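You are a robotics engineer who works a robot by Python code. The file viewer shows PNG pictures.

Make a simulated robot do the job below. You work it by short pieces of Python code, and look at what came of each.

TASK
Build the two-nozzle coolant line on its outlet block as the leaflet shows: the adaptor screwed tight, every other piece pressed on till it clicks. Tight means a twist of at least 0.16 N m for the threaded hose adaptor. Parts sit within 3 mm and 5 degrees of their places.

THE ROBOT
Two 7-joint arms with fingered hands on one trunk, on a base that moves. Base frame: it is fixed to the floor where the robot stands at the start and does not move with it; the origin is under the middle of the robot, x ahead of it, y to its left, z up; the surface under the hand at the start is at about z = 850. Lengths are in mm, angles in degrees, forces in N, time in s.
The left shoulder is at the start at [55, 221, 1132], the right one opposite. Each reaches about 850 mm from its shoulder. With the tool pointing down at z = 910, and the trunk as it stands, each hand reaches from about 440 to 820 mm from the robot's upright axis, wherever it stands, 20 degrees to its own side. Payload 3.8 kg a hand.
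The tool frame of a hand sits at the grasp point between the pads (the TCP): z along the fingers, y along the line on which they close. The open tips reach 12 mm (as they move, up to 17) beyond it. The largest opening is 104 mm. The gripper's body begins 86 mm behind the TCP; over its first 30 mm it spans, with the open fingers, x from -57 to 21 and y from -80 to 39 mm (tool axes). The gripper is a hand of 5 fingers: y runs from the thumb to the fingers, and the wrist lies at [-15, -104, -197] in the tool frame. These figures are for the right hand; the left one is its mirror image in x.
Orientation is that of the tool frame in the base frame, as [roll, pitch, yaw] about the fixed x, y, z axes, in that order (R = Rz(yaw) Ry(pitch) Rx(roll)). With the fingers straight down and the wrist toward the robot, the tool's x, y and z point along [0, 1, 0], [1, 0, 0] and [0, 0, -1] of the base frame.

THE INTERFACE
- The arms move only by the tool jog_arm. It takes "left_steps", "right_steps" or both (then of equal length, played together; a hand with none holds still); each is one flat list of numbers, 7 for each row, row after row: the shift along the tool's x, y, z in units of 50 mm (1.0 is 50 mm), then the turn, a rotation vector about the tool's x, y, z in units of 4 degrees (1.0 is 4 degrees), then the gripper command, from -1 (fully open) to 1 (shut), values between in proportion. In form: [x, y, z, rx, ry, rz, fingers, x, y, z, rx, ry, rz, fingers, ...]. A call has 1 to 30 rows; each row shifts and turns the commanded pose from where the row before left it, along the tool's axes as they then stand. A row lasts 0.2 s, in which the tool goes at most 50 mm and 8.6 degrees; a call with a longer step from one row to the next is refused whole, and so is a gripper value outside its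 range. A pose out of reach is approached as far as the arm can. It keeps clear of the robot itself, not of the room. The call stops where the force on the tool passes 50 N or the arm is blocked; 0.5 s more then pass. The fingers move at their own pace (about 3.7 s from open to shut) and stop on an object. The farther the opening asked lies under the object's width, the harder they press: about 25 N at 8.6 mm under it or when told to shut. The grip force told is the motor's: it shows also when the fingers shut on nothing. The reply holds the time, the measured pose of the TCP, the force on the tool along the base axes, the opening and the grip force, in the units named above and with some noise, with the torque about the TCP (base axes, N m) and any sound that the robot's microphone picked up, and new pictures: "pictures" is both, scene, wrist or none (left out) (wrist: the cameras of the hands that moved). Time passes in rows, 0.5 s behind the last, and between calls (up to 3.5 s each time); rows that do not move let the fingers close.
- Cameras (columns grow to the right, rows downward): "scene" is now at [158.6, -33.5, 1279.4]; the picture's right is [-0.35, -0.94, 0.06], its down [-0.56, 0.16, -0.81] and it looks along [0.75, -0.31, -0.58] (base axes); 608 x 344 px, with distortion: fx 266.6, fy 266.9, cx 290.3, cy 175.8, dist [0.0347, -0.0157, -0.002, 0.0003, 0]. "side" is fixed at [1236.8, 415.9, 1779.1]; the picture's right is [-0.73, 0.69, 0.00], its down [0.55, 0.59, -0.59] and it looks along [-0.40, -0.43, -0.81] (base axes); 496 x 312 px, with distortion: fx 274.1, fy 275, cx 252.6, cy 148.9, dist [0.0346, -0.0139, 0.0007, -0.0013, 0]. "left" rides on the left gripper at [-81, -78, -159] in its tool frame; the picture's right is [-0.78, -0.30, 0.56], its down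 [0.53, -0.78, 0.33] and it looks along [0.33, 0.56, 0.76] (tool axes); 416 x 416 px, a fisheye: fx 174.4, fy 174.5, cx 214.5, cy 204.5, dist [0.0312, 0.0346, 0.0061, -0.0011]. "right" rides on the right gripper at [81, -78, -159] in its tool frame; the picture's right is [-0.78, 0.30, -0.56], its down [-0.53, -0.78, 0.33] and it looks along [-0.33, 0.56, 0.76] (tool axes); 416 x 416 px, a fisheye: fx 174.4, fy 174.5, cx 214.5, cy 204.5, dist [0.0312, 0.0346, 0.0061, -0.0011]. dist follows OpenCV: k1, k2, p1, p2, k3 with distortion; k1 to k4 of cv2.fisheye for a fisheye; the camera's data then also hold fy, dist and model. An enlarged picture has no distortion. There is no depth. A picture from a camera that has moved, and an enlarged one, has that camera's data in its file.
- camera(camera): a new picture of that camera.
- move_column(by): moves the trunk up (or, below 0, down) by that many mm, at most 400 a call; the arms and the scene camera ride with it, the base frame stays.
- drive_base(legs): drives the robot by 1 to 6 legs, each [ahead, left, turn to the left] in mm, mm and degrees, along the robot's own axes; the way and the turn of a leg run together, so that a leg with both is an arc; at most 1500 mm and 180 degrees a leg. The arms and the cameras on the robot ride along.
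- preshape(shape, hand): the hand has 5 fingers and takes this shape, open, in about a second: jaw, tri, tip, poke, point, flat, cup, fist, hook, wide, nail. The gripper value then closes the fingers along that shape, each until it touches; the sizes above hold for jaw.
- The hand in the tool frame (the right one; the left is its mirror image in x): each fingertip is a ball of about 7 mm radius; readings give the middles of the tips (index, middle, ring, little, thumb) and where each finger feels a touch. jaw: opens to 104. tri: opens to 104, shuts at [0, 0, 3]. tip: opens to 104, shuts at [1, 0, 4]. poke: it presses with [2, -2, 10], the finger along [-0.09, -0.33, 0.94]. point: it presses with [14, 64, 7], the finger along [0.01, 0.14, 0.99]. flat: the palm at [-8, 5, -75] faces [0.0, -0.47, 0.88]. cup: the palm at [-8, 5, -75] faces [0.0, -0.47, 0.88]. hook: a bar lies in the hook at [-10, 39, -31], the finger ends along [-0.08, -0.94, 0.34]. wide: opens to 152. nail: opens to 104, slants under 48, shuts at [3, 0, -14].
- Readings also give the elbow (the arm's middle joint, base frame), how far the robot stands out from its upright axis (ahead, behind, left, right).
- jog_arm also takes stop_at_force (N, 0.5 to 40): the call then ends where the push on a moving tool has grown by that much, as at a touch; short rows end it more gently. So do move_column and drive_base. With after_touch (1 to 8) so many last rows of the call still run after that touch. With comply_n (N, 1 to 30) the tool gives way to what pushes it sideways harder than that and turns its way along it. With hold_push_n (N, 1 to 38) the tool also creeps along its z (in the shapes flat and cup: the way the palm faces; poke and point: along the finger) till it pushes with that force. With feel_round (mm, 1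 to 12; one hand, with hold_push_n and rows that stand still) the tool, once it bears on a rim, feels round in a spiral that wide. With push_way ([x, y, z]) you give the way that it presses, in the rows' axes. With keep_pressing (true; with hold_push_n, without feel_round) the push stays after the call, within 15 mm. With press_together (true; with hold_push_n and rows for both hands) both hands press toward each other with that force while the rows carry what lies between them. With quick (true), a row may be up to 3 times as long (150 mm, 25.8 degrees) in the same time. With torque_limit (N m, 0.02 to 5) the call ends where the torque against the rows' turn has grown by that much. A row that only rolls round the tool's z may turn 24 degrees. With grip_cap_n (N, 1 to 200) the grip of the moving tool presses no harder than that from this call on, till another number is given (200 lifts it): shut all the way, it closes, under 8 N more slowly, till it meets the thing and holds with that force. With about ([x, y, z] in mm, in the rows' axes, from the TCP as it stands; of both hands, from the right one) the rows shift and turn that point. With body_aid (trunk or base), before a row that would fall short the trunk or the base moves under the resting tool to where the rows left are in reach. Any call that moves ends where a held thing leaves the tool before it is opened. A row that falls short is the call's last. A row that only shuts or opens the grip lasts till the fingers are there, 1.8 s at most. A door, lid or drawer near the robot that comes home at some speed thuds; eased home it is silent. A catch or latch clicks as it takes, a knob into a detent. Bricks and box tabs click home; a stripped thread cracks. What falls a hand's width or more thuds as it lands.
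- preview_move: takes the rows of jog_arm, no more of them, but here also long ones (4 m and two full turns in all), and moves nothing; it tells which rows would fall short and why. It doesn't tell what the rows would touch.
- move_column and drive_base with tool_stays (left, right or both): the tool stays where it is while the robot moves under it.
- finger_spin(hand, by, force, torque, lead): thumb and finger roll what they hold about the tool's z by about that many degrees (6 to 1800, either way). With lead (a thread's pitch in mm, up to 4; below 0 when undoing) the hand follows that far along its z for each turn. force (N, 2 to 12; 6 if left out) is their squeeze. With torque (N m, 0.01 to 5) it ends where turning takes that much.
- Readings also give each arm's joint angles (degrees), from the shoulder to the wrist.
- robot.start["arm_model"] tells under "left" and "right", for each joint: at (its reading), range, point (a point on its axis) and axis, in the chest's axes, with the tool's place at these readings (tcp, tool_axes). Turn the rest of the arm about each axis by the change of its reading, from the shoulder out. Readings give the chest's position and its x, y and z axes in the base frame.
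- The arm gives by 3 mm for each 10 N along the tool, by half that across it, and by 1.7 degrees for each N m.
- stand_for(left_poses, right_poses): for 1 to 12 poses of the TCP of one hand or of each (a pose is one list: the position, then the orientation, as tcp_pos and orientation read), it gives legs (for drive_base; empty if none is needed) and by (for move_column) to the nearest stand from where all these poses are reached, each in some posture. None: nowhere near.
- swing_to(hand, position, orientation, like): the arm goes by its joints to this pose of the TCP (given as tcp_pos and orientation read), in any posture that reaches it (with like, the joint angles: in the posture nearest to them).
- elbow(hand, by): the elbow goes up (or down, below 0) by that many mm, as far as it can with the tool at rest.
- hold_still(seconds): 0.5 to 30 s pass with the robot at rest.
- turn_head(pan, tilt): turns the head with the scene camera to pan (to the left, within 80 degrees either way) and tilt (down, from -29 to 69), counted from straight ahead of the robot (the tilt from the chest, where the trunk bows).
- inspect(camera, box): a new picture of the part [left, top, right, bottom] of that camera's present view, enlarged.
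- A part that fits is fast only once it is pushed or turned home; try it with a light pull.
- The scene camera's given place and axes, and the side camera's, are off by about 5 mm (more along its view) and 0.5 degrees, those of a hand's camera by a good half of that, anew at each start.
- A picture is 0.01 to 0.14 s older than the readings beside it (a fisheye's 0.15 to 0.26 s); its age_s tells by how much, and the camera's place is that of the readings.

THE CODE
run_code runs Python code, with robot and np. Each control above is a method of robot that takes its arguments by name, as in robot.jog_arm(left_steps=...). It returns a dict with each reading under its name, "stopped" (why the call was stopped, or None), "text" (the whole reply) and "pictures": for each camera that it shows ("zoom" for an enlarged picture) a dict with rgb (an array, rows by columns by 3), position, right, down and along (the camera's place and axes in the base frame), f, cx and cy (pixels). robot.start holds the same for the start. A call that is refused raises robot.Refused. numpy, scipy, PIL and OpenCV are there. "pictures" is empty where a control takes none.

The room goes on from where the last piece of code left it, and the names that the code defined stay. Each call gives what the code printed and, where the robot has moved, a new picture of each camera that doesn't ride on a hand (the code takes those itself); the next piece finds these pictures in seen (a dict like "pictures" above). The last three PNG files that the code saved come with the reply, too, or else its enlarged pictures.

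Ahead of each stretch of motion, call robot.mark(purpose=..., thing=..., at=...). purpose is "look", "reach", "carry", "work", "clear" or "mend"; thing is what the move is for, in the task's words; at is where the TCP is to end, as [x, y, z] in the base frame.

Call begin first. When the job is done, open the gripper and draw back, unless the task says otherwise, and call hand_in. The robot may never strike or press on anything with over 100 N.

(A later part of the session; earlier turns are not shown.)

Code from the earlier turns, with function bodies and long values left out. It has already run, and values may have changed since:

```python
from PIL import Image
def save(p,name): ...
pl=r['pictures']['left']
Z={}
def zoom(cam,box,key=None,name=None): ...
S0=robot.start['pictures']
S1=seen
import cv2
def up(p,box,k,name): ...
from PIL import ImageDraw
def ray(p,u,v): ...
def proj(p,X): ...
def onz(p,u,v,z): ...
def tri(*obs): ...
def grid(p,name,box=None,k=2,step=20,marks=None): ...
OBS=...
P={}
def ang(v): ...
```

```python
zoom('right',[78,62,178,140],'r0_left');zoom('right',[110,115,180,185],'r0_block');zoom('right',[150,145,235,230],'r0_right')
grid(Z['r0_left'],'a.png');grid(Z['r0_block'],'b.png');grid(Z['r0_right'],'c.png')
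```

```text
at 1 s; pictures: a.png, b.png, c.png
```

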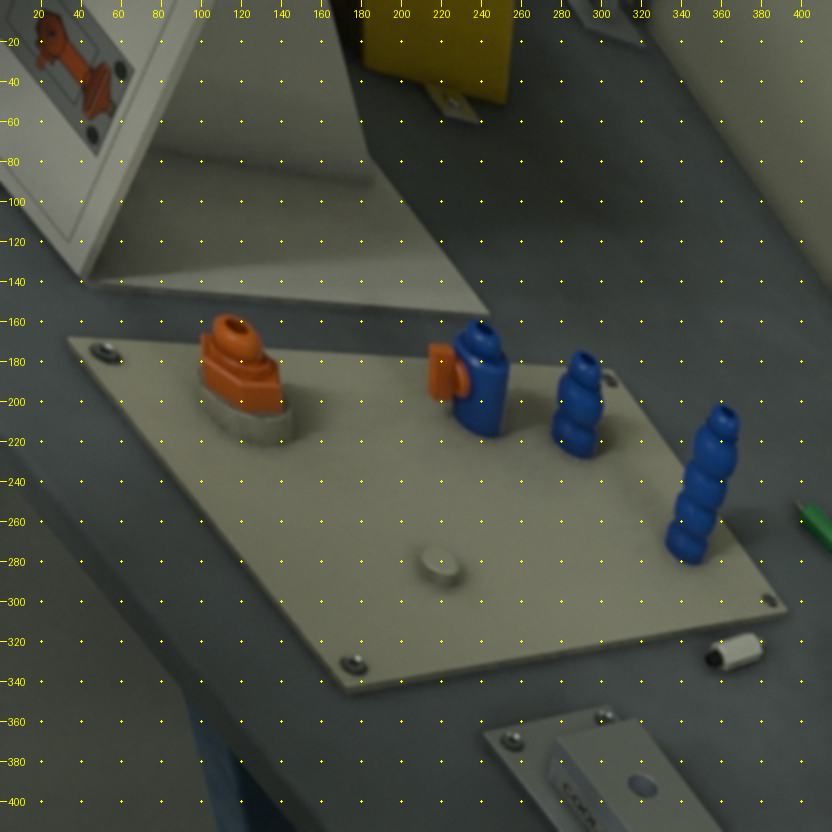

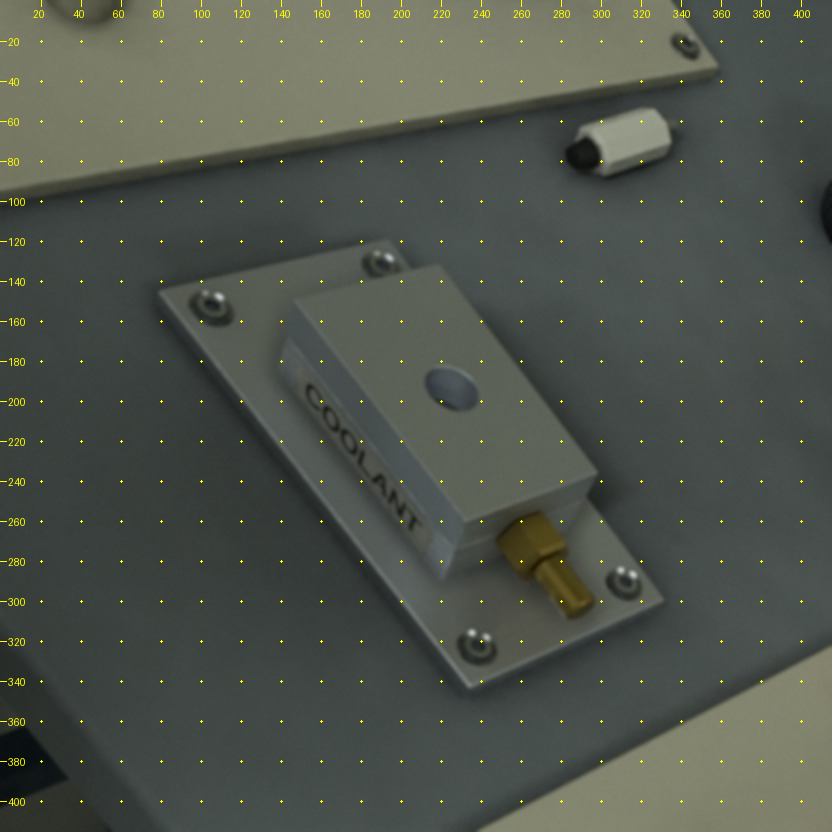

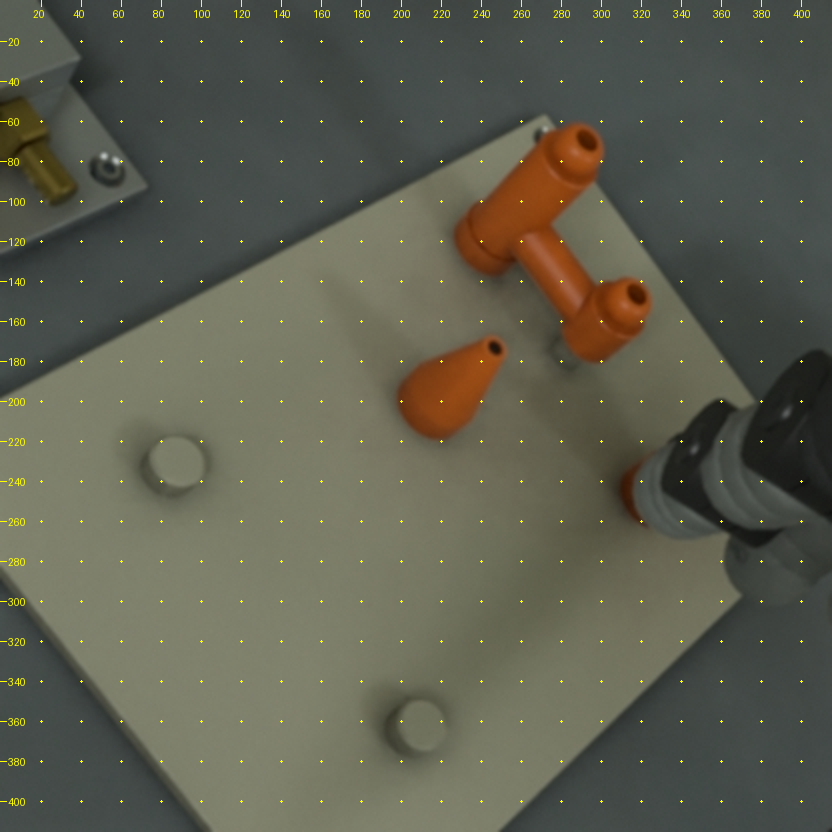

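```python
grid(Z['s1_left'],'a.png');grid(Z['s1_block'],'b.png');grid(Z['s1_right'],'c.png')
```

```text
at 1 s; pictures: a.png, b.png, c.png
```

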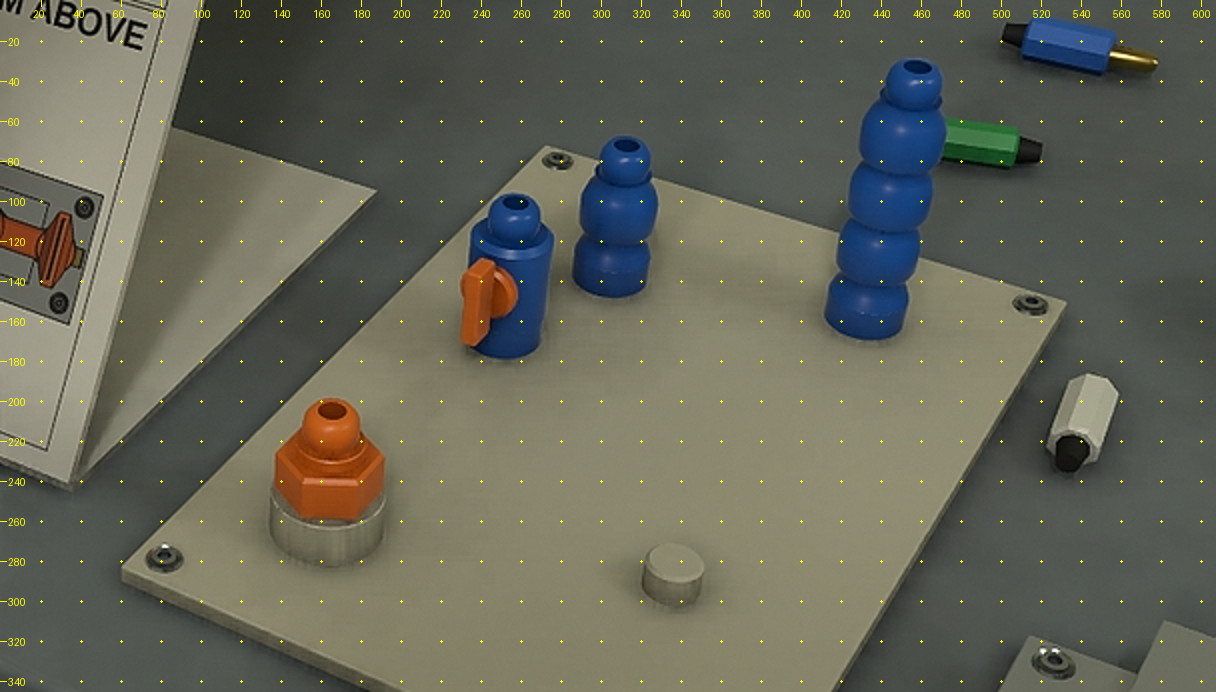

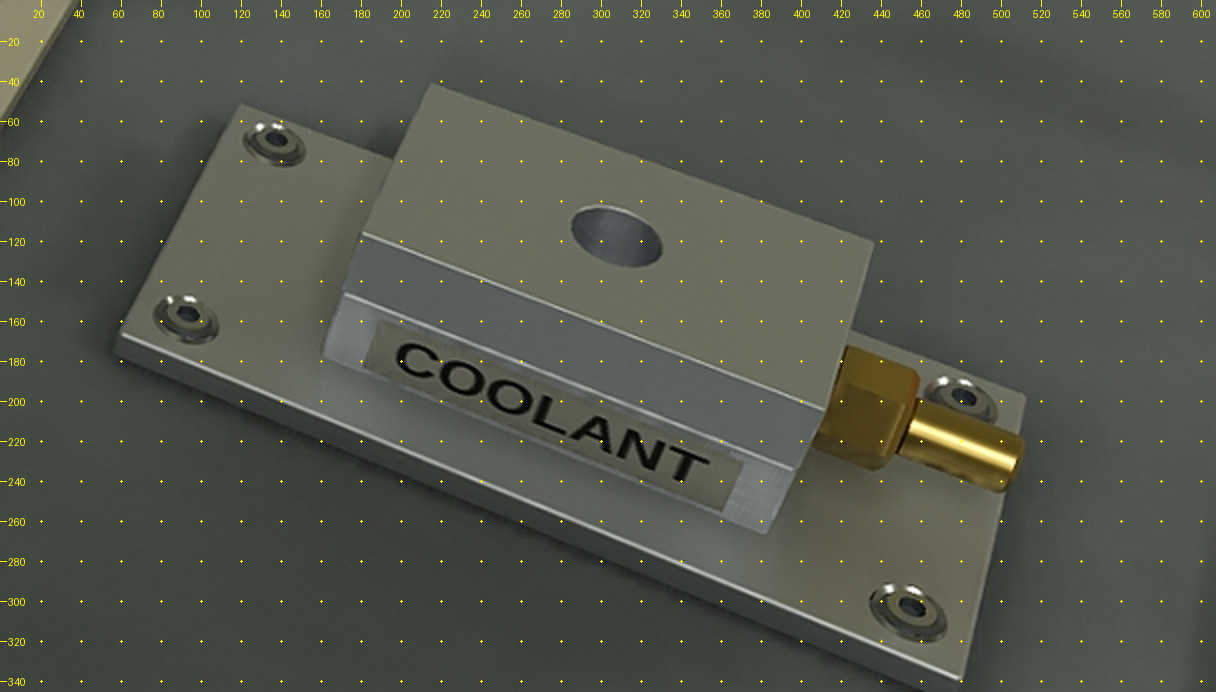

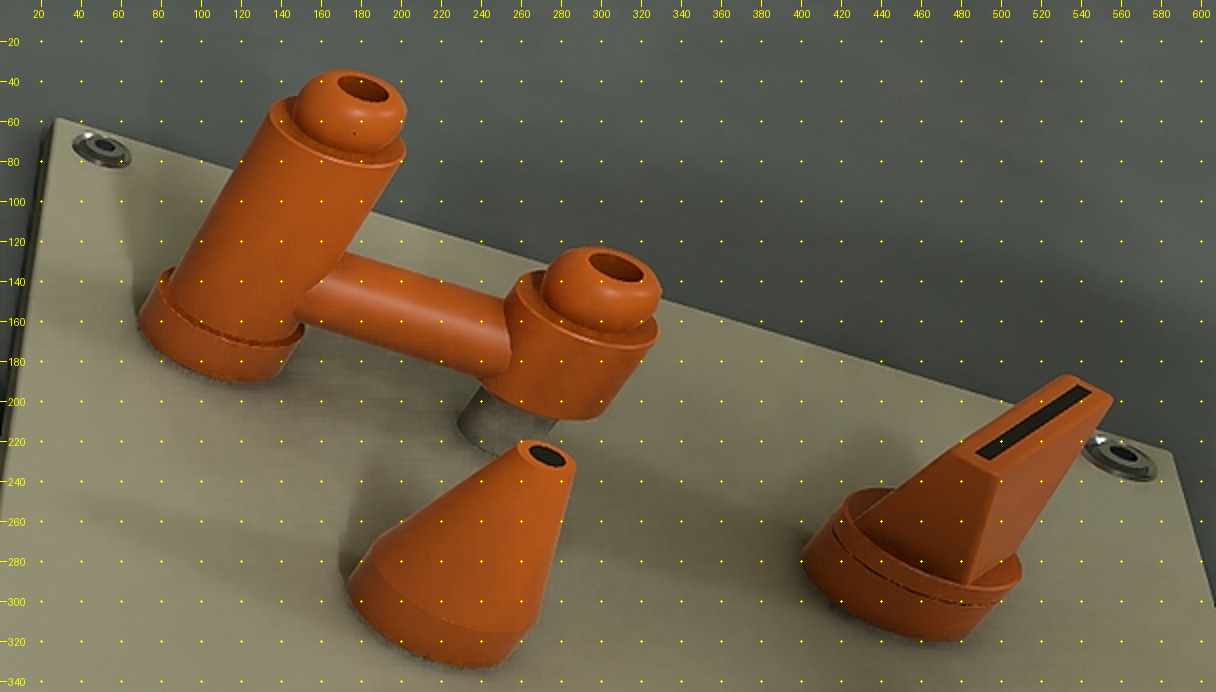

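```python
from scipy.spatial.transform import Rotation as Rot
from scipy.optimize import least_squares
def add(view,**kw):
    for k,(u,v) in kw.items():
        OBS[k]=[o for o in OBS.get(k,[]) if o[0]!=view]+[(view,u,v)]
add('l0_left',adaptor=(99.5,330),valve=(85.5,202),short=(98,147.5),long=(178,55.3),Lcorner_fr=(262.5,64),Lscrew_fr=(251,74.3),Lcorner_nr=(334,371),Lcorner_nl=(73.7,409.7),Lcorner_fl=(56,142.7))
add('l0_block',hole=(177.5,190.3),b_fl=(102,180),b_fr=(237.5,145.3),b_nl=(119.3,233.7),b_nr=(263,203),p_fl=(48.7,199),p_fr=(283.5,139.7),p_nl=(71.5,279),p_nr=(326.5,230))
add('l0_right',Y=(228.3,315.3),Yb=(270.3,310),round=(280.5,343.5),flat_far=(346.3,278.5),flat_near=(339.5,299.7),Rcorner_fl=(174,333),Rcorner_fr=(342.5,268.5))
add('r0_left',adaptor=(117,162),valve=(240.3,163),short=(292.7,178.3),long=(362,205),Lcorner_fr=(393.3,304),Lcorner_nr=(173.3,343.5),Lcorner_nl=(33,168))
add('r0_block',hole=(225.3,193.3),b_fl=(219.5,131.5),b_fr=(298.5,235.3),b_nl=(146,149.7),b_nr=(232,260.3),p_nl=(79,145),p_nr=(235,342.7),p_fr=(331.5,299))
add('r0_right',Y=(293,69.3),Yb=(318,146),round=(246.7,173),Rcorner_fl=(272,56))
add('s1_left',adaptor=(165.5,204.5),valve=(257.3,100.5),short=(313,71.7),long=(458.3,32.7),Lcorner_fr=(532.7,150),Lscrew_fr=(515,150.3),Lcorner_nl=(60,283),Lcorner_fl=(272,72))
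add('s1_block',hole=(307.7,117.3),b_fl=(214.7,41),b_fr=(436.7,120.7),b_nl=(180.5,115.5),b_nr=(411.7,204),p_fl=(119.5,51.3),p_fr=(512.7,197),p_nl=(59.7,165),p_nr=(480.3,339))
add('s1_right',Y=(181,43.5),Yb=(307.3,132.7),round=(273,227),flat_far=(541.5,193.7),flat_near=(490.7,227.7),Rcorner_fl=(27,58),Rcorner_fr=(585.3,225.5))
add('s0_left',Lcorner_fl=(285,98.3)); add('s0_block',p_nr=(435,274.5))
add('d_left',Lcorner_nr=(375.3,18.7),Lcorner_nl=(488.5,208.5))
def camof(key): return {'s':'scene','d':'side','l':'left','r':'right'}[key[0]]
CAM=['scene','side','left','right']
CAL={c:np.zeros(6) for c in CAM}
def corr(p,e):
    R=np.stack([p['right'],p['down'],p['along']],1).astype(float)
    U,_,Vt=np.linalg.svd(R);R=U@Vt
    q=dict(p); q['position']=np.array(p['position'])+R@e[:3]
    R2=R@Rot.from_rotvec(np.radians(e[3:6])).as_matrix()
    q['right'],q['down'],q['along']=R2[:,0],R2[:,1],R2[:,2]
    return q
def C(key): return corr(Z[key],CAL[camof(key)])
SIG={'scene':[3,3,5,.35,.35,.35],'side':[3,3,5,.35,.35,.35],'left':[1.8,1.8,3,.2,.2,.2],'right':[1.8,1.8,3,.2,.2,.2]}
LEVEL=[['Lcorner_fr','Lcorner_nr','Lcorner_nl','Lcorner_fl','Rcorner_fl','Rcorner_fr'],['hole','b_fl','b_fr','b_nl','b_nr'],['p_fl','p_fr','p_nl','p_nr']]
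KNOWN=[]  # (view,u,v,X,sigma_mm)
PRIOR={}  # name:(X,sig3)
def bundle(verbose=True):
    names=[k for k in OBS if len(OBS[k])>=2]
    x0=np.concatenate([CAL[c] for c in CAM]+[tri(*[(C(a),u,v) for a,u,v in OBS[k]])[0] for k in names])
    views=sorted({o[0] for k in names for o in OBS[k]}|{k[0] for k in KNOWN})
    def f(x,det=False):
        cal={c:x[6*i:6*i+6] for i,c in enumerate(CAM)};pts=dict(zip(names,x[24:].reshape(-1,3)))
        V={v:corr(Z[v],cal[camof(v)]) for v in views};r=[];lab=[]
        for k in names:
            for a,u,v in OBS[k]:
                s=np.hypot(0.6,0.15*V[a]['f']/np.linalg.norm(pts[k]-V[a]['position']))
                e=(proj(V[a],pts[k])-[u,v])/s;r+=list(e);lab.append((k,a,e))
        for a,u,v,X,sg in KNOWN:
            s=sg*V[a]['f']/np.linalg.norm(X-V[a]['position']);e=(proj(V[a],X)-[u,v])/s;r+=list(e);lab.append(('known',a,e))
        for c in CAM: r+=list(cal[c]/SIG[c])
        for g in LEVEL:
            z=np.array([pts[k][2] for k in g if k in pts]); r+=list((z-z.mean())/0.15)
        for k,(X,s) in PRIOR.items(): r+=list((pts[k]-X)/s)
        return lab if det else np.array(r)
    s=least_squares(f,x0)
    cov=np.linalg.inv(s.jac.T@s.jac);sd=np.sqrt(np.diag(cov))
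    for i,c in enumerate(CAM): CAL[c]=s.x[6*i:6*i+6]; print(c,CAL[c],sd[6*i:6*i+6])
    for i,k in enumerate(names):
        P[k]=s.x[24+3*i:27+3*i]
        if verbose: print(k,P[k],sd[24+3*i:27+3*i])
    print('cost',2*s.cost,len(s.fun)-len(x0))
    for k,a,e in f(s.x,True):
        if np.abs(e).max()>2: print('  big',k,a,e)
bundle()
for a,b in [('b_fl','b_fr'),('b_nl','b_nr'),('b_nl','b_fl'),('p_fl','p_fr'),('p_nl','p_fl'),('Y','Yb'),('flat_near','flat_far'),('Rcorner_fl','Rcorner_fr'),('Lcorner_nr','Lcorner_fr')]:
    print(a,b,ang(P[b]-P[a]),np.linalg.norm((P[b]-P[a])[:2]))
```

```text
scene [-1.92 -2.78  3.7  -0.2  -0.4  -0.5 ] [0.53 1.36 0.83 0.05 0.09 0.05]
side [ 1.17 -1.51  0.14  0.18  0.09 -0.01] [2.28 2.35 3.29 0.1  0.11 0.1 ]
left [ 2.71 -0.21 -2.09 -0.1  -0.15 -0.03] [1.07 1.11 1.43 0.1  0.09 0.09]
right [ 1.84 -0.73  5.53 -0.27  0.37 -0.15] [1.15 1.03 1.45 0.11 0.09 0.08]
adaptor [665.92  67.28 897.95] [1.69 1.13 2.12]
valve [767.3   24.99 905.88] [1.94 1.27 2.09]
short [806.71  -6.86 905.75] [2.05 1.32 2.09]
long [796.97 -85.03 945.68] [2.02 1.31 2.  ]
Lscrew_fr [ 814.65 -136.65  857.02] [2.15 1.41 2.23]
Lcorner_fr [ 818.98 -148.19  854.96] [2.18 1.43 2.24]
hole [ 601.11 -165.51  885.16] [1.56 1.14 2.17]
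b_fl [ 634.54 -141.95  885.08] [1.65 1.15 2.17]
b_fr [ 607.57 -205.98  885.04] [1.59 1.21 2.17]
b_nl [ 594.49 -125.08  885.03] [1.53 1.08 2.17]
b_nr [ 567.55 -189.19  885.13] [1.47 1.13 2.17]
p_fl [ 657.79 -119.23  854.93] [1.73 1.17 2.25]
p_fr [ 607.74 -238.55  854.99] [1.62 1.28 2.25]
p_nl [594.18 -92.7  854.99] [1.53 1.05 2.25]
Y [ 670.73 -335.28  921.4 ] [1.82 1.53 2.1 ]
Yb [ 652.57 -377.6   900.04] [1.81 1.63 2.16]
round [ 601.01 -344.5   897.57] [1.66 1.51 2.18]
flat_far [ 633.71 -439.63  899.4 ] [1.8  1.79 2.18]
flat_near [ 612.08 -412.94  899.6 ] [1.73 1.7  2.18]
Rcorner_fl [ 741.71 -333.13  854.86] [2.04 1.63 2.24]
Rcorner_fr [ 672.23 -498.76  854.88] [1.92 1.97 2.25]
Lcorner_nr [570.85 -44.31 854.85] [1.47 1.02 2.24]
Lcorner_nl [640.59 121.37 854.86] [1.64 1.17 2.24]
Lcorner_fl [888.82  17.35 854.89] [2.47 1.49 2.24]
p_nr [ 544.14 -211.82  854.96] [1.42 1.15 2.25]
cost 77.69206885709275 168
  big b_nr d_block [1.72 2.4 ]
b_fl b_fr -112.8368956317531 69.48464666104461
b_nl b_nr -112.79997022110923 69.53650258297519
b_nl b_fl -22.835376954760864 43.452793548161914
p_fl p_fr -112.75622285338484 129.3962315331938
p_nl p_fl -22.642103874597055 68.91615559398589
Y Yb -113.22984422598711 46.04325863885642
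flat_near flat_far -50.97026088447908 34.35331150864257
Rcorner_fl Rcorner_fr -112.75858134687755 179.60757337271335
Lcorner_nr Lcorner_fr -22.7149085918935 269.0024280161462
at 1 s; pictures: none, as the robot has not moved
```

```python
def rz(key,u,v,xy):
    o,d=ray(C(key),u,v); h=d[:2]; t=((np.array(xy)[:2]-o[:2])@h)/(h@h); X=o+t*d
    return round(float(np.linalg.norm(X[:2]-xy[:2])),1),round(float(X[2]-854.9),1)
def front(key,u,v,xy,r):
    o,d=ray(C(key),u,v); h=d[:2]; t=((np.array(xy)[:2]-o[:2])@h)/(h@h)-r/np.linalg.norm(h); return round(float((o+t*d)[2]-854.9),1)
for n,key,pts in [('adaptor','s0_left',[(167.3,268),(201.3,266),(162.5,308),(227,296),(231.7,312)]),
  ('valve','s0_left',[(251,139),(278.5,138),(244.7,151),(289,147),(297.7,194)]),
  ('short','s0_left',[(303.7,99),(329.5,98),(301,122),(340.7,121),(306,146),(345.7,151)]),
  ('long','s0_left',[(424.7,36),(450,35),(420.3,61),(459.7,60),(424,88),(462,87),(430,137),(467,137)]),
  ('Y','s0_right',[(169,75),(206.7,75),(161,84),(211,86),(144,187),(198,190),(146,170),(200.5,172)]),
  ('Yb','s0_right',[(269.3,126),(306.5,126),(261,133),(309.7,136)]),
  ('round','s0_right',[(268,201),(288,202),(237,260),(294.5,268),(233,280),(290,285)])]:
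    print(n,[rz(key,u,v,P[n]) for u,v in pts])
P['flat']=(P['flat_far']+P['flat_near'])/2
print('flat',P['flat'],[rz('s0_right',u,v,P['flat']) for u,v in [(375.5,213),(431,219),(381,189),(436.5,197)]])
# hex corners
add('s0_left',hx1=(174.5,299.5),hx2=(206.7,297.3),hx0=(158.3,287.3),hx3=(222.7,283))
for z in (878,880,882,884):
    print(z,[ (round(float(np.linalg.norm(q)),1),round(float(ang(q)),1)) for q in [(onz(C('s1_left'),u,v,z)-P['adaptor'])[:2] for u,v in [(151,243.5),(178.5,244),(191.5,231),(137,230.5)]]])
for k in ('hx1','hx2','hx0','hx3'): OBS.pop(k)
zoom('scene',[305,140,385,205],'s1_av')
grid(Z['s1_av'],'a.png',box=(130,60,380,330),k=4,step=10)
zoom('left',[250,150,282,212],'l0_av');grid(Z['l0_av'],'b.png',box=(130,60,300,370),k=4,step=10)
grid(Z['d_left'],'c.png',box=(220,125,450,255),k=5,step=10)
```

```text
adaptor [(8.2, 39.1), (7.4, 34.4), (16.1, 14.6), (15.3, 10.1), (15.4, -1.8)]
valve [(7.4, 46.7), (7.7, 44.0), (12.4, 39.3), (12.4, 36.3), (11.6, 0.7)]
short [(7.7, 46.3), (7.6, 44.3), (12.1, 29.8), (11.9, 26.1), (12.1, 11.1), (11.6, 2.4)]
long [(7.7, 86.2), (7.9, 85.6), (12.2, 68.7), (12.3, 67.2), (12.0, 48.5), (12.0, 46.9), (12.0, 10.3), (12.0, 7.5)]
Y [(7.7, 59.8), (7.9, 62.6), (10.5, 54.8), (10.5, 57.5), (11.2, -0.1), (12.6, 3.0), (11.4, 9.2), (12.3, 12.8)]
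Yb [(7.5, 37.7), (8.0, 41.4), (10.4, 33.4), (10.2, 36.8)]
round [(4.0, 42.1), (3.8, 43.6), (11.5, 9.7), (11.9, 12.0), (11.5, -1.0), (11.7, 2.8)]
flat [ 622.89 -426.29  899.5 ] [(11.6, 0.5), (11.9, 4.9), (11.9, 13.7), (11.6, 16.8)]
878 [(12.0, 149.8), (11.9, -133.0), (15.1, -72.9), (15.1, 91.9)]
880 [(14.1, 155.7), (13.8, -139.9), (14.7, -82.4), (15.1, 101.4)]
882 [(16.2, 160.0), (15.8, -145.1), (14.8, -92.2), (15.5, 110.6)]
884 [(18.5, 163.4), (18.0, -149.1), (15.2, -101.6), (16.3, 119.2)]
at 1 s; pictures: a.png, b.png, c.png
```

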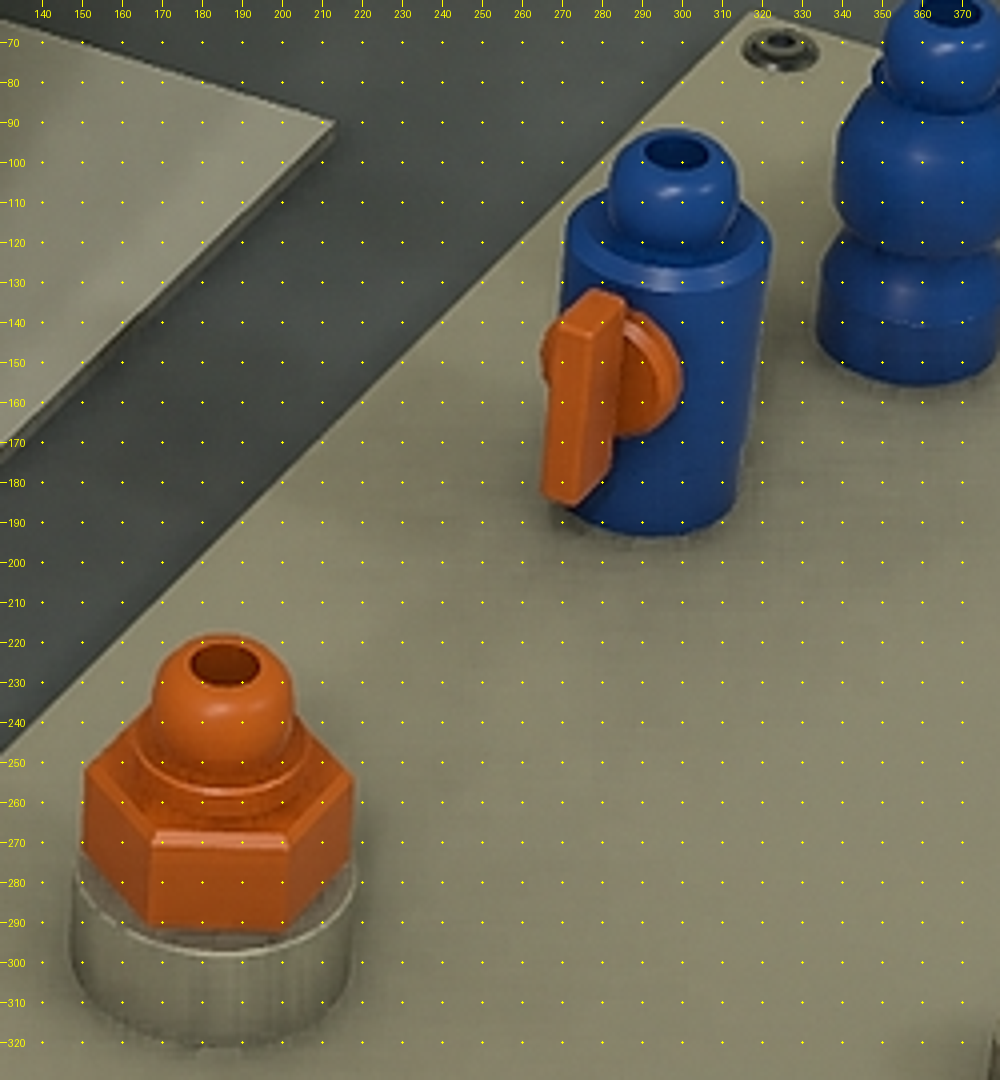

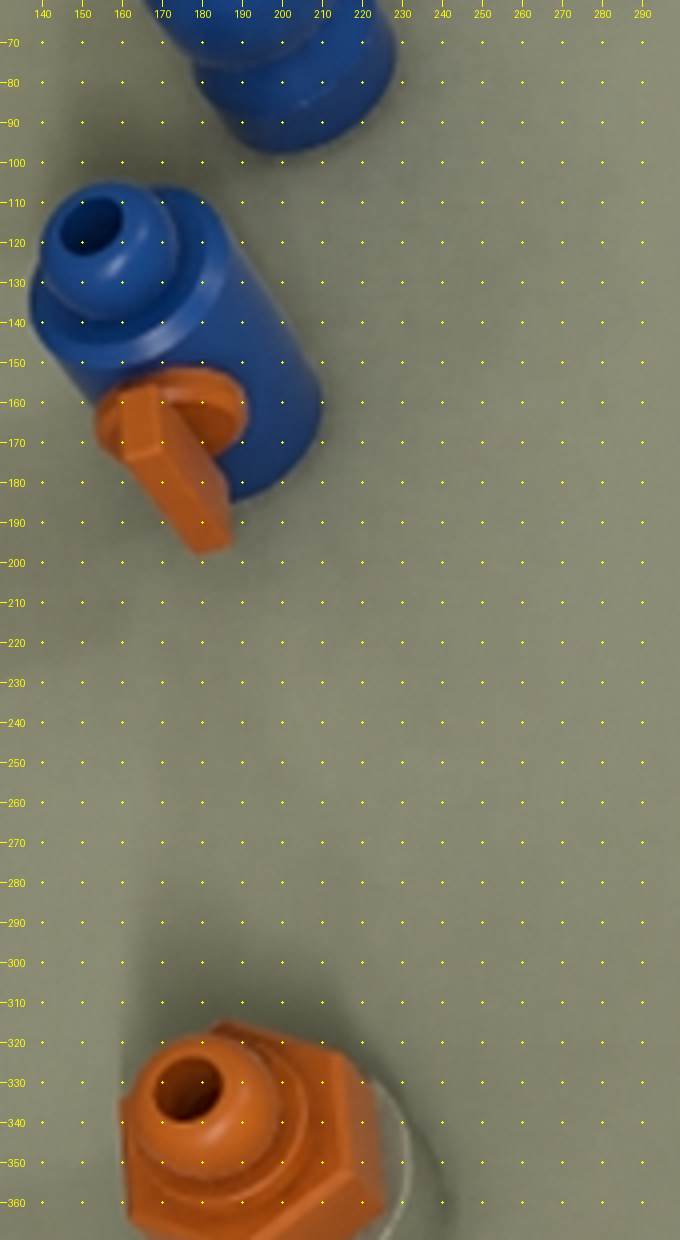

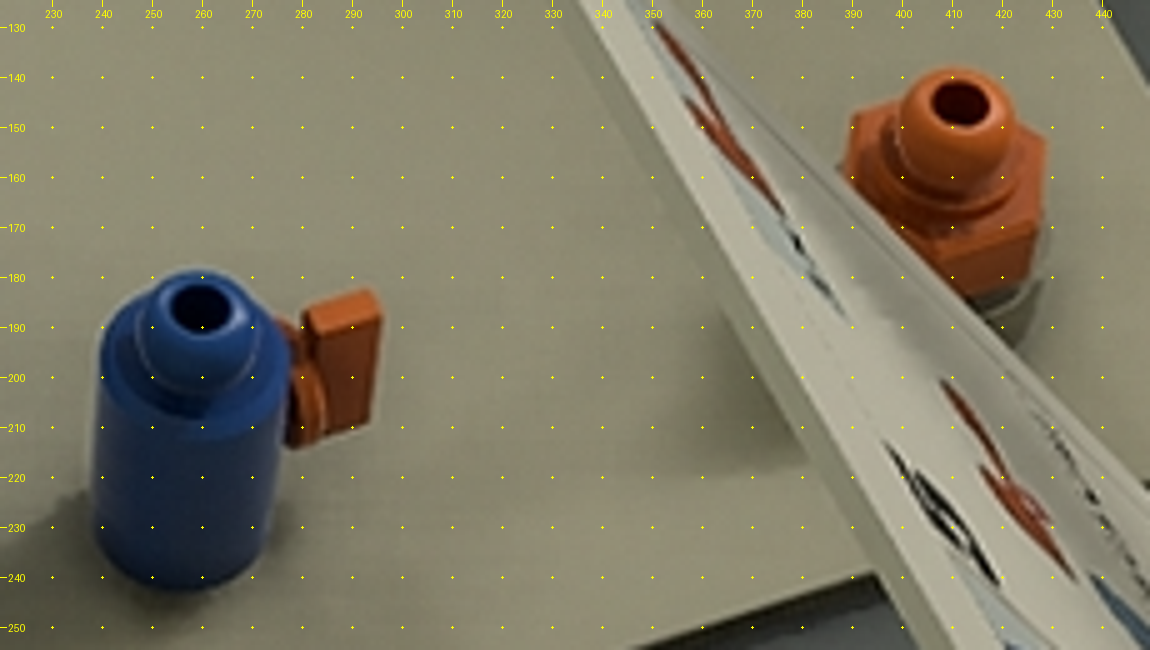

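```python
X,res=tri((C('s1_av'),273.5,140.5),(C('l0_av'),165,173.2),(C('d_left'),295,185));print(X,res,ang(X-P['valve']),np.linalg.norm((X-P['valve'])[:2]))
X,res=tri((C('s1_av'),269,184.5),(C('l0_av'),183,196.5));print(X,res,ang(X-P['valve']),np.linalg.norm((X-P['valve'])[:2]))
print('hex top, chamfer, bottom, cup top',front('s1_av',184,267,P['adaptor'],12),front('s1_av',184,272,P['adaptor'],13),front('s1_av',184,291.5,P['adaptor'],13),front('s1_av',184,298,P['adaptor'],16),front('s1_av',184,320,P['adaptor'],16))
Z['sleaf']=Z['leaf']
X,res=tri((C('sleaf'),467,53),(C('d_left'),310,79));print('leaflet top right',X,res)
print('leaflet foot',onz(C('s1_left'),36,243,851))
def ori(h): return [180.,0.,90.+h]   # h: heading of the tool's y
H=P['hole']
def ps(p,z,h): return [float(p[0]),float(p[1]),float(z)]+ori(h)
Lp=[ps(P['adaptor'],878,-52.5),ps(H,895,-52.5),ps(P['short'],885,-53),ps(H,975,-53),ps(P['long'],905,-53),ps(H,1110,-53)]
Rp=[ps(P['valve'],880,57),ps(H,930,57),ps(P['Y'],895,-23),ps(H,1040,-23),ps(P['flat'],868,39),ps(H+[-18,-42,0],1045,67),ps(P['round'],868,0),ps(H,1150,0)]
print(robot.stand_for(left_poses=Lp,right_poses=Rp))
print(robot.stand_for(left_poses=Lp))
print(robot.stand_for(right_poses=Rp))
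```

```text
[743.61  34.84 894.27] [0.7038392447563315, 0.4897879833658898, 0.4557828439254659] 157.41116617217696 25.656770444283453
[743.09  34.63 869.31] [0.005091221552678513, 0.005091221552674191] 158.28277777170177 26.06260289091646
hex top, chamfer, bottom, cup top 29.0 27.0 15.8 14.6 1.7
leaflet top right [ 811.95   88.32 1114.13] [0.7186614202760389, 0.7186614202760203]
leaflet foot [676.73 142.8  851.  ]
{'stopped': None, 'text': 'legs: [[225.0, 0.0, 0.0]]\nby: 0.0', 'legs': [[225.0, 0.0, 0.0]], 'by': 0.0, 'pictures': {}}
{'stopped': None, 'text': 'legs: [[225.0, -75.0, 0.0]]\nby: 0.0', 'legs': [[225.0, -75.0, 0.0]], 'by': 0.0, 'pictures': {}}
{'stopped': None, 'text': 'legs: [[150.0, 0.0, 0.0]]\nby: -100.0', 'legs': [[150.0, 0.0, 0.0]], 'by': -100.0, 'pictures': {}}
at 1 s; pictures: scene, side
```

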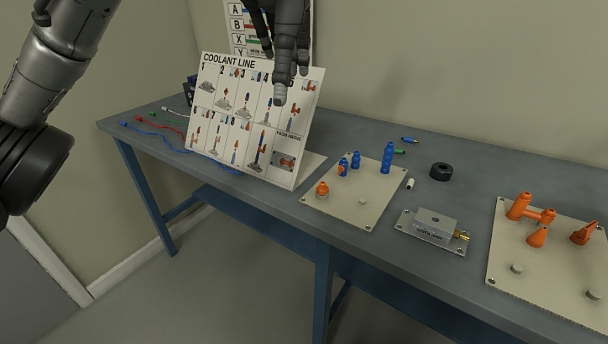

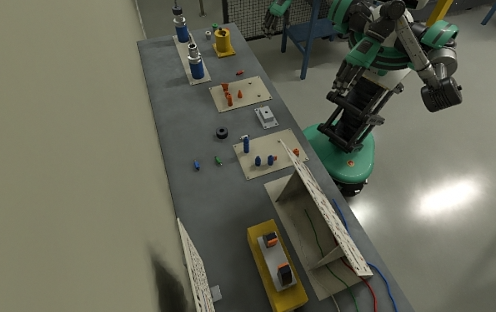

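```python
HB=-22.8
U=np.array([np.cos(np.radians(HB)),np.sin(np.radians(HB)),0]);V=np.array([-U[1],U[0],0])
def uv(X): d=np.array(X)-P['hole']; return np.array([d@U,d@V,X[2]])
for k in ['adaptor','valve','short','long','Y','Yb','flat','round']: print(k,uv(P[k]))
print('robot',uv([0,0,0]))
s0=corr(S0['scene'],CAL['scene']);s1=corr(S1['scene'],CAL['scene']);l0=corr(pl,CAL['left']);d0=corr(S0['side'],CAL['side'])
print('edge',uv(onz(s0,200,250,850)),uv(onz(s0,500,278,850)))
X,res=tri((s0,182,256),(s1,324,247));print('leg top',X,uv(X),res)
print('leg top on z810',uv(onz(s0,182,256,815)),onz(s0,182,256,815))
for u,v in [(308,325),(340,298),(385,283),(405,305),(320,355)]: print('base',onz(l0,u,v,150))
for u,v in [(305,130),(350,192),(375,150)]: print('base side',onz(d0,u,v,150))
X,res=tri((s0,429,107),(d0,193,46));print('bottle?',uv(X),res)
print('blue base',uv(onz(s0,411,168,855)),uv(onz(d0,198,76,855)),'yellow',uv(onz(s0,512,220,860)))
AM=robot.start['arm_model']
def fk(side,q):
    m=AM[side];R=np.eye(3);t=np.zeros(3);pts=[]
    for i in range(7):
        a=np.array(m['axis'][i]);p=np.array(m['point'][i]);pts.append(R@p+t)
        Ri=Rot.from_rotvec(a/np.linalg.norm(a)*np.radians(q[i]-m['at'][i])).as_matrix()
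        t=R@(p-Ri@p)+t;R=R@Ri
    return R@np.array(m['tcp'])+t,R@np.array(m['tool_axes']).T,pts
def RM(o): return Rot.from_euler('xyz',o,degrees=True).as_matrix()
def ik(side,pos,o,chest,Rc,q0=None):
    m=AM[side];rg=np.array(m['range']);mid=rg.mean(1);half=(rg[:,1]-rg[:,0])/2
    pt=Rc.T@(np.array(pos)-chest);Rt=Rc.T@RM(o)
    def f(q):
        p,R,_=fk(side,q)
        return np.concatenate([p-pt,200*Rot.from_matrix(R@Rt.T).as_rotvec(),2*((q-mid)/half)**3])
    q0=np.clip(q0 if q0 is not None else [60,60,-30,90,80,-70,30],rg[:,0]+1,rg[:,1]-1)
    s=least_squares(f,q0,bounds=(rg[:,0],rg[:,1]),max_nfev=60)
    return s.x,np.linalg.norm(s.fun[:6]),np.min(half-np.abs(s.x-mid))
def chestat(x,y,h,dz=0):
    Rz=Rot.from_euler('z',h,degrees=True).as_matrix()
    return np.array([x,y,dz])+Rz@np.array([15,0,1137.8]),Rz@np.array(robot.start['chest axes']).T
def test(st,LL):
    ch,Rc=chestat(*st);print('stand',st,uv([st[0],st[1],0]))
    for side,n,p in LL:
        q,e,mg=ik(side,p[:3],p[3:],ch,Rc);el=ch+Rc@fk(side,q)[2][3];print(' ',side,n,np.round(q),'err %.0f margin %.0f'%(e,mg),'elbow',np.round(uv(el)))
LL=[('left','ad',ps(P['adaptor'],878,-52.5)),('left','ad2',ps(H,895,-52.5)),('right','va',ps(P['valve'],880,57)),('right','va2',ps(H,930,57)),('left','sh',ps(P['short'],885,-35)),('left','sh2',ps(H,975,-53)),('right','Y',ps(P['Y'],895,-23)),('right','Y2',ps(H,1050,-23)),('right','fl',ps(P['flat'],868,39)),('right','fl2',ps(H+[-18,-42,0],1055,67)),('left','lo',ps(P['long'],905,-45)),('left','lo2',ps(H,1125,-53)),('right','ro',ps(P['round'],868,0)),('right','ro2',ps(H,1155,20))]
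test((150,0,-15),LL)
```

```text
adaptor [-30.46 239.72 897.95]
valve [ 79.39 240.02 905.88]
short [128.05 225.93 905.75]
long [149.37 150.1  945.68]
Y [ 129.97 -129.52  921.4 ]
Yb [ 129.63 -175.57  900.04]
flat [ 121.14 -231.96  899.5 ]
round [  69.27 -165.04  897.57]
robot [-618.28  -80.36    0.  ]
edge [-129.04  118.86  850.  ] [-136.11 -449.75  850.  ]
leg top [683.82  54.38 653.57] [ -8.96 234.76 653.57] [3.8992140082670397, 3.899214008266943]
leg top on z810 [-120.37  163.08  815.  ] [553.34  31.47 815.  ]
base [151.07 248.19 150.  ]
base [222.47   7.49 150.  ]
base [ 173.37 -261.31  150.  ]
base [  11.28 -300.32  150.  ]
base [-50.5  251.83 150.  ]
base side [  -4.46 -302.84  150.  ]
base side [188.57 245.28 150.  ]
base side [-229.97  171.25  150.  ]
bottle? [ 218.28 -377.13 1035.71] [3.965673254768768, 3.965673254768489]
blue base [ 215.87 -393.59  855.  ] [ 221.61 -384.97  855.  ] yellow [  17.22 -559.87  860.  ]
stand (150, 0, -15) [-480.    -22.23    0.  ]
  left ad [ 57.  70. -54. 120.  71. -57.  10.] err 0 margin 24 elbow [-391.  482. 1064.]
  left ad2 [ 84.  31. -82. 111.  53. -68.  45.] err 0 margin 33 elbow [-218.  364. 1069.]
  right va [ 87.  -9. -77.  41.  88. -57. -28.] err 0 margin 14 elbow [-129. -123. 1081.]
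  right va2 [ 80.  45. -69. 108.  88. -65. -14.] err 0 margin 36 elbow [-156. -391. 1070.]
  left sh [ 76.  43. -66.  87.  59. -62.  22.] err 0 margin 53 elbow [-263.  411. 1051.]
  left sh2 [ 98.  31. -83. 111.  67. -69.  45.] err 0 margin 33 elbow [-211.  366. 1133.]
  right Y [ 85.  51. -79. 103.  49. -74.  64.] err 0 margin 41 elbow [-167. -411. 1086.]
  right Y2 [125.  34. -96. 115.  76. -88.  89.] err 0 margin 27 elbow [-146. -341. 1240.]
  right fl [ 61.  59. -49.  86.  94. -66. -39.] err 0 margin 49 elbow [-221. -452. 1044.]
  right fl2 [ 96.  49. -67. 102. 110. -78. -27.] err 0 margin 37 elbow [-158. -405. 1133.]
  left lo [ 82.  32. -70.  79.  65. -62.  15.] err 0 margin 53 elbow [-223.  370. 1065.]
  left lo2 [117.  28. -78. 101.  87. -77.  39.] err 0 margin 38 elbow [-217.  349. 1222.]
  right ro [ 62.  65. -60. 116.  54. -62.  36.] err 0 margin 28 elbow [-237. -468. 1056.]
  right ro2 [119.  41. -76. 105.  93. -81.  33.] err 0 margin 34 elbow [-153. -372. 1222.]
at 1 s; pictures: none, as the robot has not moved
```

```python
LR=[('right','ad',ps(P['adaptor'],878,7.5)),('right','ad2',ps(H,895,7.5)),('right','adb',ps(P['adaptor'],878,67.5)),('right','va',ps(P['valve'],880,62)),('right','va2',ps(H,930,62)),('right','sh',ps(P['short'],880,50)),('right','sh2',ps(H,975,30)),('right','Y',ps(P['Y'],895,-23)),('right','Y2',ps(H,1050,-23)),('right','fl',ps(P['flat'],868,39)),('right','fl2',ps(H+[-18,-42,0],1055,67)),('right','lo',ps(P['long'],905,30)),('right','lo2',ps(H,1125,10)),('right','ro',ps(P['round'],868,0)),('right','ro2',ps(H,1155,20))]
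test((170,50,-10),LR); test((170,30,0),LR); test((160,90,-22.8),LR)
```

```text
stand (170, 50, -10) [-480.94   31.61    0.  ]
  right ad [ 91.  15. -91. 101.  46. -76.  74.] err 0 margin 38 elbow [ -89. -154. 1089.]
  right ad2 [ 76.  63. -73. 130.  51. -69.  52.] err 0 margin 14 elbow [-179. -380. 1077.]
  right adb [ 79.  20. -75.  90.  78. -61. -12.] err 0 margin 43 elbow [-100. -181. 1041.]
  right va [ 82.  11. -71.  64.  84. -62. -27.] err 0 margin 34 elbow [ -98. -139. 1055.]
  right va2 [ 73.  61. -61. 114.  96. -66. -25.] err 0 margin 30 elbow [-175. -375. 1073.]
  right sh [ 83.  10. -70.  57.  80. -60. -20.] err 0 margin 33 elbow [ -97. -133. 1061.]
  right sh2 [ 86.  66. -68. 125.  79. -66.  20.] err 0 margin 19 elbow [-182. -388. 1109.]
  right Y [ 71.  66. -64. 109.  49. -73.  58.] err 0 margin 35 elbow [-192. -391. 1075.]
  right Y2 [123.  52. -93. 126.  74. -91.  85.] err 0 margin 18 elbow [-151. -339. 1213.]
  right fl [ 44.  69. -31.  86.  99. -68. -47.] err 0 margin 47 elbow [-234. -413. 1049.]
  right fl2 [ 93.  65. -63. 108. 114. -80. -31.] err 0 margin 35 elbow [-179. -387. 1130.]
  right lo [ 83.  25. -70.  74.  68. -61.   7.] err 0 margin 48 elbow [ -95. -206. 1065.]
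  right lo2 [118.  58. -77. 118.  88. -83.  43.] err 0 margin 26 elbow [-165. -362. 1197.]
  right ro [ 46.  82. -46. 119.  62. -53.  31.] err 0 margin 25 elbow [-264. -440. 1096.]
  right ro2 [119.  57. -73. 113.  95. -83.  30.] err 0 margin 31 elbow [-163. -358. 1201.]
stand (170, 30, 0) [-473.19   13.18    0.  ]
  right ad [ 92.  24. -93. 108.  46. -79.  81.] err 0 margin 36 elbow [ -47. -148. 1098.]
  right ad2 [ 68.  76. -66. 138.  49. -70.  59.] err 0 margin 6 elbow [-147. -389. 1090.]
  right adb [ 76.  31. -72.  99.  74. -61.  -4.] err 0 margin 45 elbow [ -60. -189. 1038.]
  right va [ 78.  25. -68.  77.  79. -62. -18.] err 0 margin 48 elbow [ -57. -161. 1044.]
  right va2 [ 60.  76. -49. 123.  96. -63. -21.] err 0 margin 21 elbow [-151. -392. 1087.]
  right sh [ 79.  25. -67.  72.  74. -61. -10.] err 0 margin 48 elbow [ -56. -160. 1048.]
  right sh2 [ 76.  79. -58. 134.  78. -66.  26.] err 0 margin 10 elbow [-156. -399. 1115.]
  right Y [ 63.  82. -59. 119.  51. -70.  65.] err 0 margin 25 elbow [-170. -409. 1106.]
  right Y2 [125.  63. -93. 133.  75. -98.  90.] err 0 margin 11 elbow [-109. -341. 1200.]
  right fl [ 66.  95. -70.  97. 120. -50. -51.] err 0 margin 44 elbow [-218. -437. 1139.]
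  right fl2 [ 83.  80. -52. 118. 116. -78. -27.] err 0 margin 26 elbow [-159. -402. 1130.]
  right lo [ 81.  39. -69.  87.  66. -62.  15.] err 0 margin 53 elbow [ -58. -230. 1065.]
  right lo2 [119.  69. -74. 126.  89. -89.  48.] err 0 margin 18 elbow [-124. -365. 1184.]
  right ro [ 46. 103. -55. 128.  62. -40.  44.] err 0 margin 16 elbow [-237. -442. 1177.]
  right ro2 [120.  68. -71. 121.  95. -88.  36.] err 0 margin 23 elbow [-123. -362. 1188.]
stand (160, 90, -22.8) [-505.66   64.61    0.  ]
  right ad [ 88.   5. -88.  91.  47. -71.  61.] err 0 margin 28 elbow [-163. -151. 1076.]
  right ad2 [ 79.  47. -75. 116.  55. -66.  39.] err 0 margin 28 elbow [-243. -352. 1063.]
  right adb [ 82.   5. -78.  75.  87. -62. -27.] err 0 margin 28 elbow [-169. -155. 1053.]
  right va [ 88. -12. -74.  32.  95. -64. -49.] err 0 margin 11 elbow [-176.  -67. 1086.]
  right va2 [ 81.  42. -67.  96.  99. -71. -37.] err 0 margin 44 elbow [-225. -333. 1069.]
  right sh [ 91. -20. -69.  12.  92. -60. -49.] err 5 margin 3 elbow [-188.  -29. 1105.]
  right sh2 [ 89.  48. -71. 109.  82. -66.   8.] err 0 margin 35 elbow [-237. -355. 1103.]
  right Y [ 74.  43. -62.  91.  47. -72.  43.] err 0 margin 43 elbow [-237. -337. 1045.]
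  right Y2 [118.  40. -91. 113.  73. -84.  75.] err 0 margin 31 elbow [-222. -320. 1212.]
  right fl [ 73.  45. -53.  59.  96. -74. -58.] err 0 margin 41 elbow [-244. -347. 1049.]
  right fl2 [ 98.  45. -68.  90. 115. -83. -42.] err 0 margin 32 elbow [-226. -344. 1137.]
  right lo [ 88.   3. -73.  48.  79. -58. -12.] err 0 margin 26 elbow [-162. -144. 1086.]
  right lo2 [115.  43. -77. 105.  89. -78.  32.] err 0 margin 37 elbow [-230. -336. 1202.]
  right ro [ 64.  59. -57. 101.  63. -59.  16.] err 0 margin 43 elbow [-300. -393. 1045.]
  right ro2 [116.  42. -74.  99.  96. -79.  18.] err 0 margin 36 elbow [-227. -330. 1208.]
at 1 s; pictures: none, as the robot has not moved
```

```python
ST={}
def show(r,keys=('tcp_pos','orientation','ft_force','wrist_torque','finger_gap','gripper_force','fingertips','joint angles')):
    ST.update({k:v for k,v in r.items() if k not in('pictures','text')})
    skip=('left_','chest','stands','trunk','head','robot x','right_elbow','right_shape')
    print('\n'.join(l for l in r['text'].split('\n') if not l.startswith(skip)))
    if r.get('stopped'): print('STOPPED',r['stopped'])
    return r
robot.mark(purpose='reach',thing='threaded hose adaptor',at=[471,-360,1104])
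r=robot.drive_base(legs=[[162,44,-10]]);print(r['text'])
r=robot.turn_head(pan=-10,tilt=30);ST.update({k:v for k,v in r.items() if k not in('pictures','text')})
```

```text
t: 3.7
left_tcp_pos: [683.7, 42.2, 1175.2]
left_orientation: [180.0, 0.1, 80.0]
left_ft_force: [0.0, -0.8, -0.8]
left_wrist_torque: [0.03, 0.02, 0.01]
left_finger_gap: 103.8
left_gripper_force: 0.1
left_shape: jaw
left_fingertips: [[-6.6, 57.5, 3.5], [11.3, 59.1, 4.3], [26.8, 60.5, 0.4], [43.0, 56.6, -18.9], [0.5, -58.1, 2.5]]
left_joint angles: [99.5, 29.7, -47.8, 102.4, 61.2, -115.2, 54.3]
left_elbow: [540.2, 318.1, 1153.8]
right_tcp_pos: [474.0, -360.8, 1103.3]
right_orientation: [-180.0, 0.0, 80.0]
right_ft_force: [0.0, -0.7, 0.2]
right_wrist_torque: [-0.01, -0.04, 0.0]
right_finger_gap: 103.8
right_gripper_force: 0.1
right_shape: jaw
right_fingertips: [[6.0, 57.7, 1.8], [-10.8, 58.8, 3.8], [-28.1, 58.6, -0.4], [-43.3, 57.3, -19.2], [-0.3, -59.2, 2.4]]
right_joint angles: [55.9, 123.2, -20.6, 134.2, 109.6, -62.0, 30.3]
right_elbow: [50.2, -429.9, 1257.1]
trunk travel left (down, up): [-211.0, 245.0]
robot x, y, heading: [162.0, 30.8, -9.9]
stands out: [583.0, 362.0, 424.0, 550.0]
chest position: [183.2, 26.5, 1137.6]
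chest axes: [[0.9725, -0.1708, -0.1586], [0.173, 0.9849, 0.0], [0.1562, -0.0274, 0.9873]]
head pan, tilt: [12.1, 26.9]
at 5 s; pictures: scene, side
```

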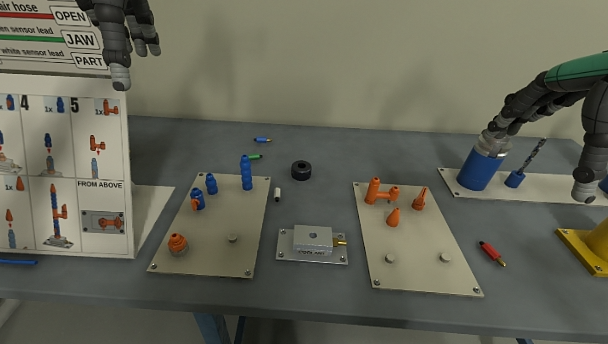

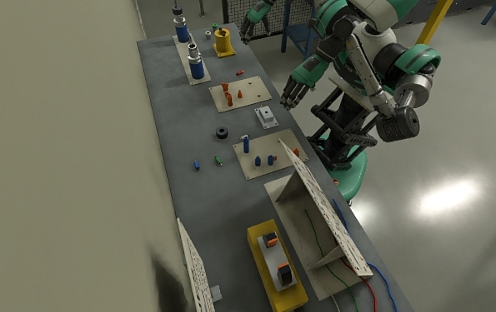

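```python
def zat(cam,X,w,key,h=None):
    p=robot.camera(camera=cam)['pictures'][cam];Hh,W=p['rgb'].shape[:2]
    c=proj(corr(p,CAL[cam]),X);h=h or w*Hh/W
    b=[max(0,c[0]-w/2),max(0,c[1]-h/2),min(W-1,c[0]+w/2),min(Hh-1,c[1]+h/2)]
    return zoom(cam,b,key)
TOPS=['adaptor','valve','short','long','Y','Yb','round']
def darkc(key,X,rad=4.2):
    q=C(key);c=proj(q,X);mmpx=q['f']/((X-q['position'])@q['along'])
    g=cv2.GaussianBlur(q['rgb'].astype(np.float32).max(2),(0,0),0.7)
    R=int(mmpx*(rad+4))+2;x0,y0=int(c[0])-R,int(c[1])-R
    if x0<0 or y0<0 or x0+2*R>=g.shape[1] or y0+2*R>=g.shape[0]: return None
    s=g[y0:y0+2*R+1,x0:x0+2*R+1];yy,xx=np.mgrid[:2*R+1,:2*R+1]
    sb=cv2.GaussianBlur(s,(0,0),mmpx*0.8)+1000*(np.hypot(xx-R,yy-R)>3*mmpx)
    iy,ix=np.unravel_index(sb.argmin(),s.shape);lo=sb.min()
    ring=proj(q,[X+[(rad+1)*np.cos(t),(rad+1)*np.sin(t),0] for t in np.linspace(0,6.28,24)])-[x0,y0]
    ring=np.clip(np.round(ring).astype(int),0,2*R);hi=np.percentile(s[ring[:,1],ring[:,0]],65)
    n,l=cv2.connectedComponents((s<lo+0.55*(hi-lo)).astype(np.uint8));m=l==l[iy,ix]
    if l[iy,ix]==0 or m[0].any() or m[-1].any() or m[:,0].any() or m[:,-1].any(): return None
    return x0+xx[m].mean(),y0+yy[m].mean()
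def sheet(items,name,R=20,k=5,cols=6):
    tiles=[]
    for key,n,c,pred in items:
        im=Image.fromarray(Z[key]['rgb']);x0,y0=int(round(c[0]))-R,int(round(c[1]))-R
        t=im.crop((x0,y0,x0+2*R,y0+2*R)).resize((2*R*k,2*R*k),Image.BICUBIC);d=ImageDraw.Draw(t)
        for cc,col in((pred,'cyan'),(c,'red')):
            X,Y=(cc[0]-x0+.5)*k,(cc[1]-y0+.5)*k;d.ellipse([X-2,Y-2,X+2,Y+2],fill=col)
        d.text((2,2),f'{key} {n}\n{c[0]:.1f},{c[1]:.1f}',fill='yellow');tiles.append(t)
    w=2*R*k;S=Image.new('RGB',(w*cols,w*((len(tiles)+cols-1)//cols)))
    for i,t in enumerate(tiles): S.paste(t,((i%cols)*w,(i//cols)*w))
    S.save(name)
zat('scene',P['valve']+[0,-45,-5],100,'s2_left');zat('scene',P['adaptor']+[-40,-20,-30],130,'s2_ad');zat('scene',P['hole']+[0,0,-15],100,'s2_block');zat('scene',P['Yb']+[0,0,-15],110,'s2_right')
for k,n in (('s2_left','a.png'),('s2_block','b.png'),('s2_right','c.png')):
    grid(Z[k],n,marks=proj(C(k),list(P.values())))
items=[]
for key in ['s2_left','s2_ad','s2_right']:
    for n in TOPS:
        c=darkc(key,P[n],2.6 if n=='round' else 4.2)
        if c: print(key,n,np.array(c),np.array(c)-proj(C(key),P[n]));items.append((key,n,c))
```

```text
s2_left valve [162.59 189.61] [0.17 1.16]
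s2_left short [247.87 100.53] [-0.05  0.77]
s2_ad adaptor [221.65  50.56] [-0.51  1.05]
s2_right Y [209.05  93.96] [0.06 0.75]
s2_right Yb [316.71 144.74] [0.07 0.91]
s2_right round [326.15 260.88] [0.04 0.86]
at 5 s; pictures: a.png, b.png, c.png
```

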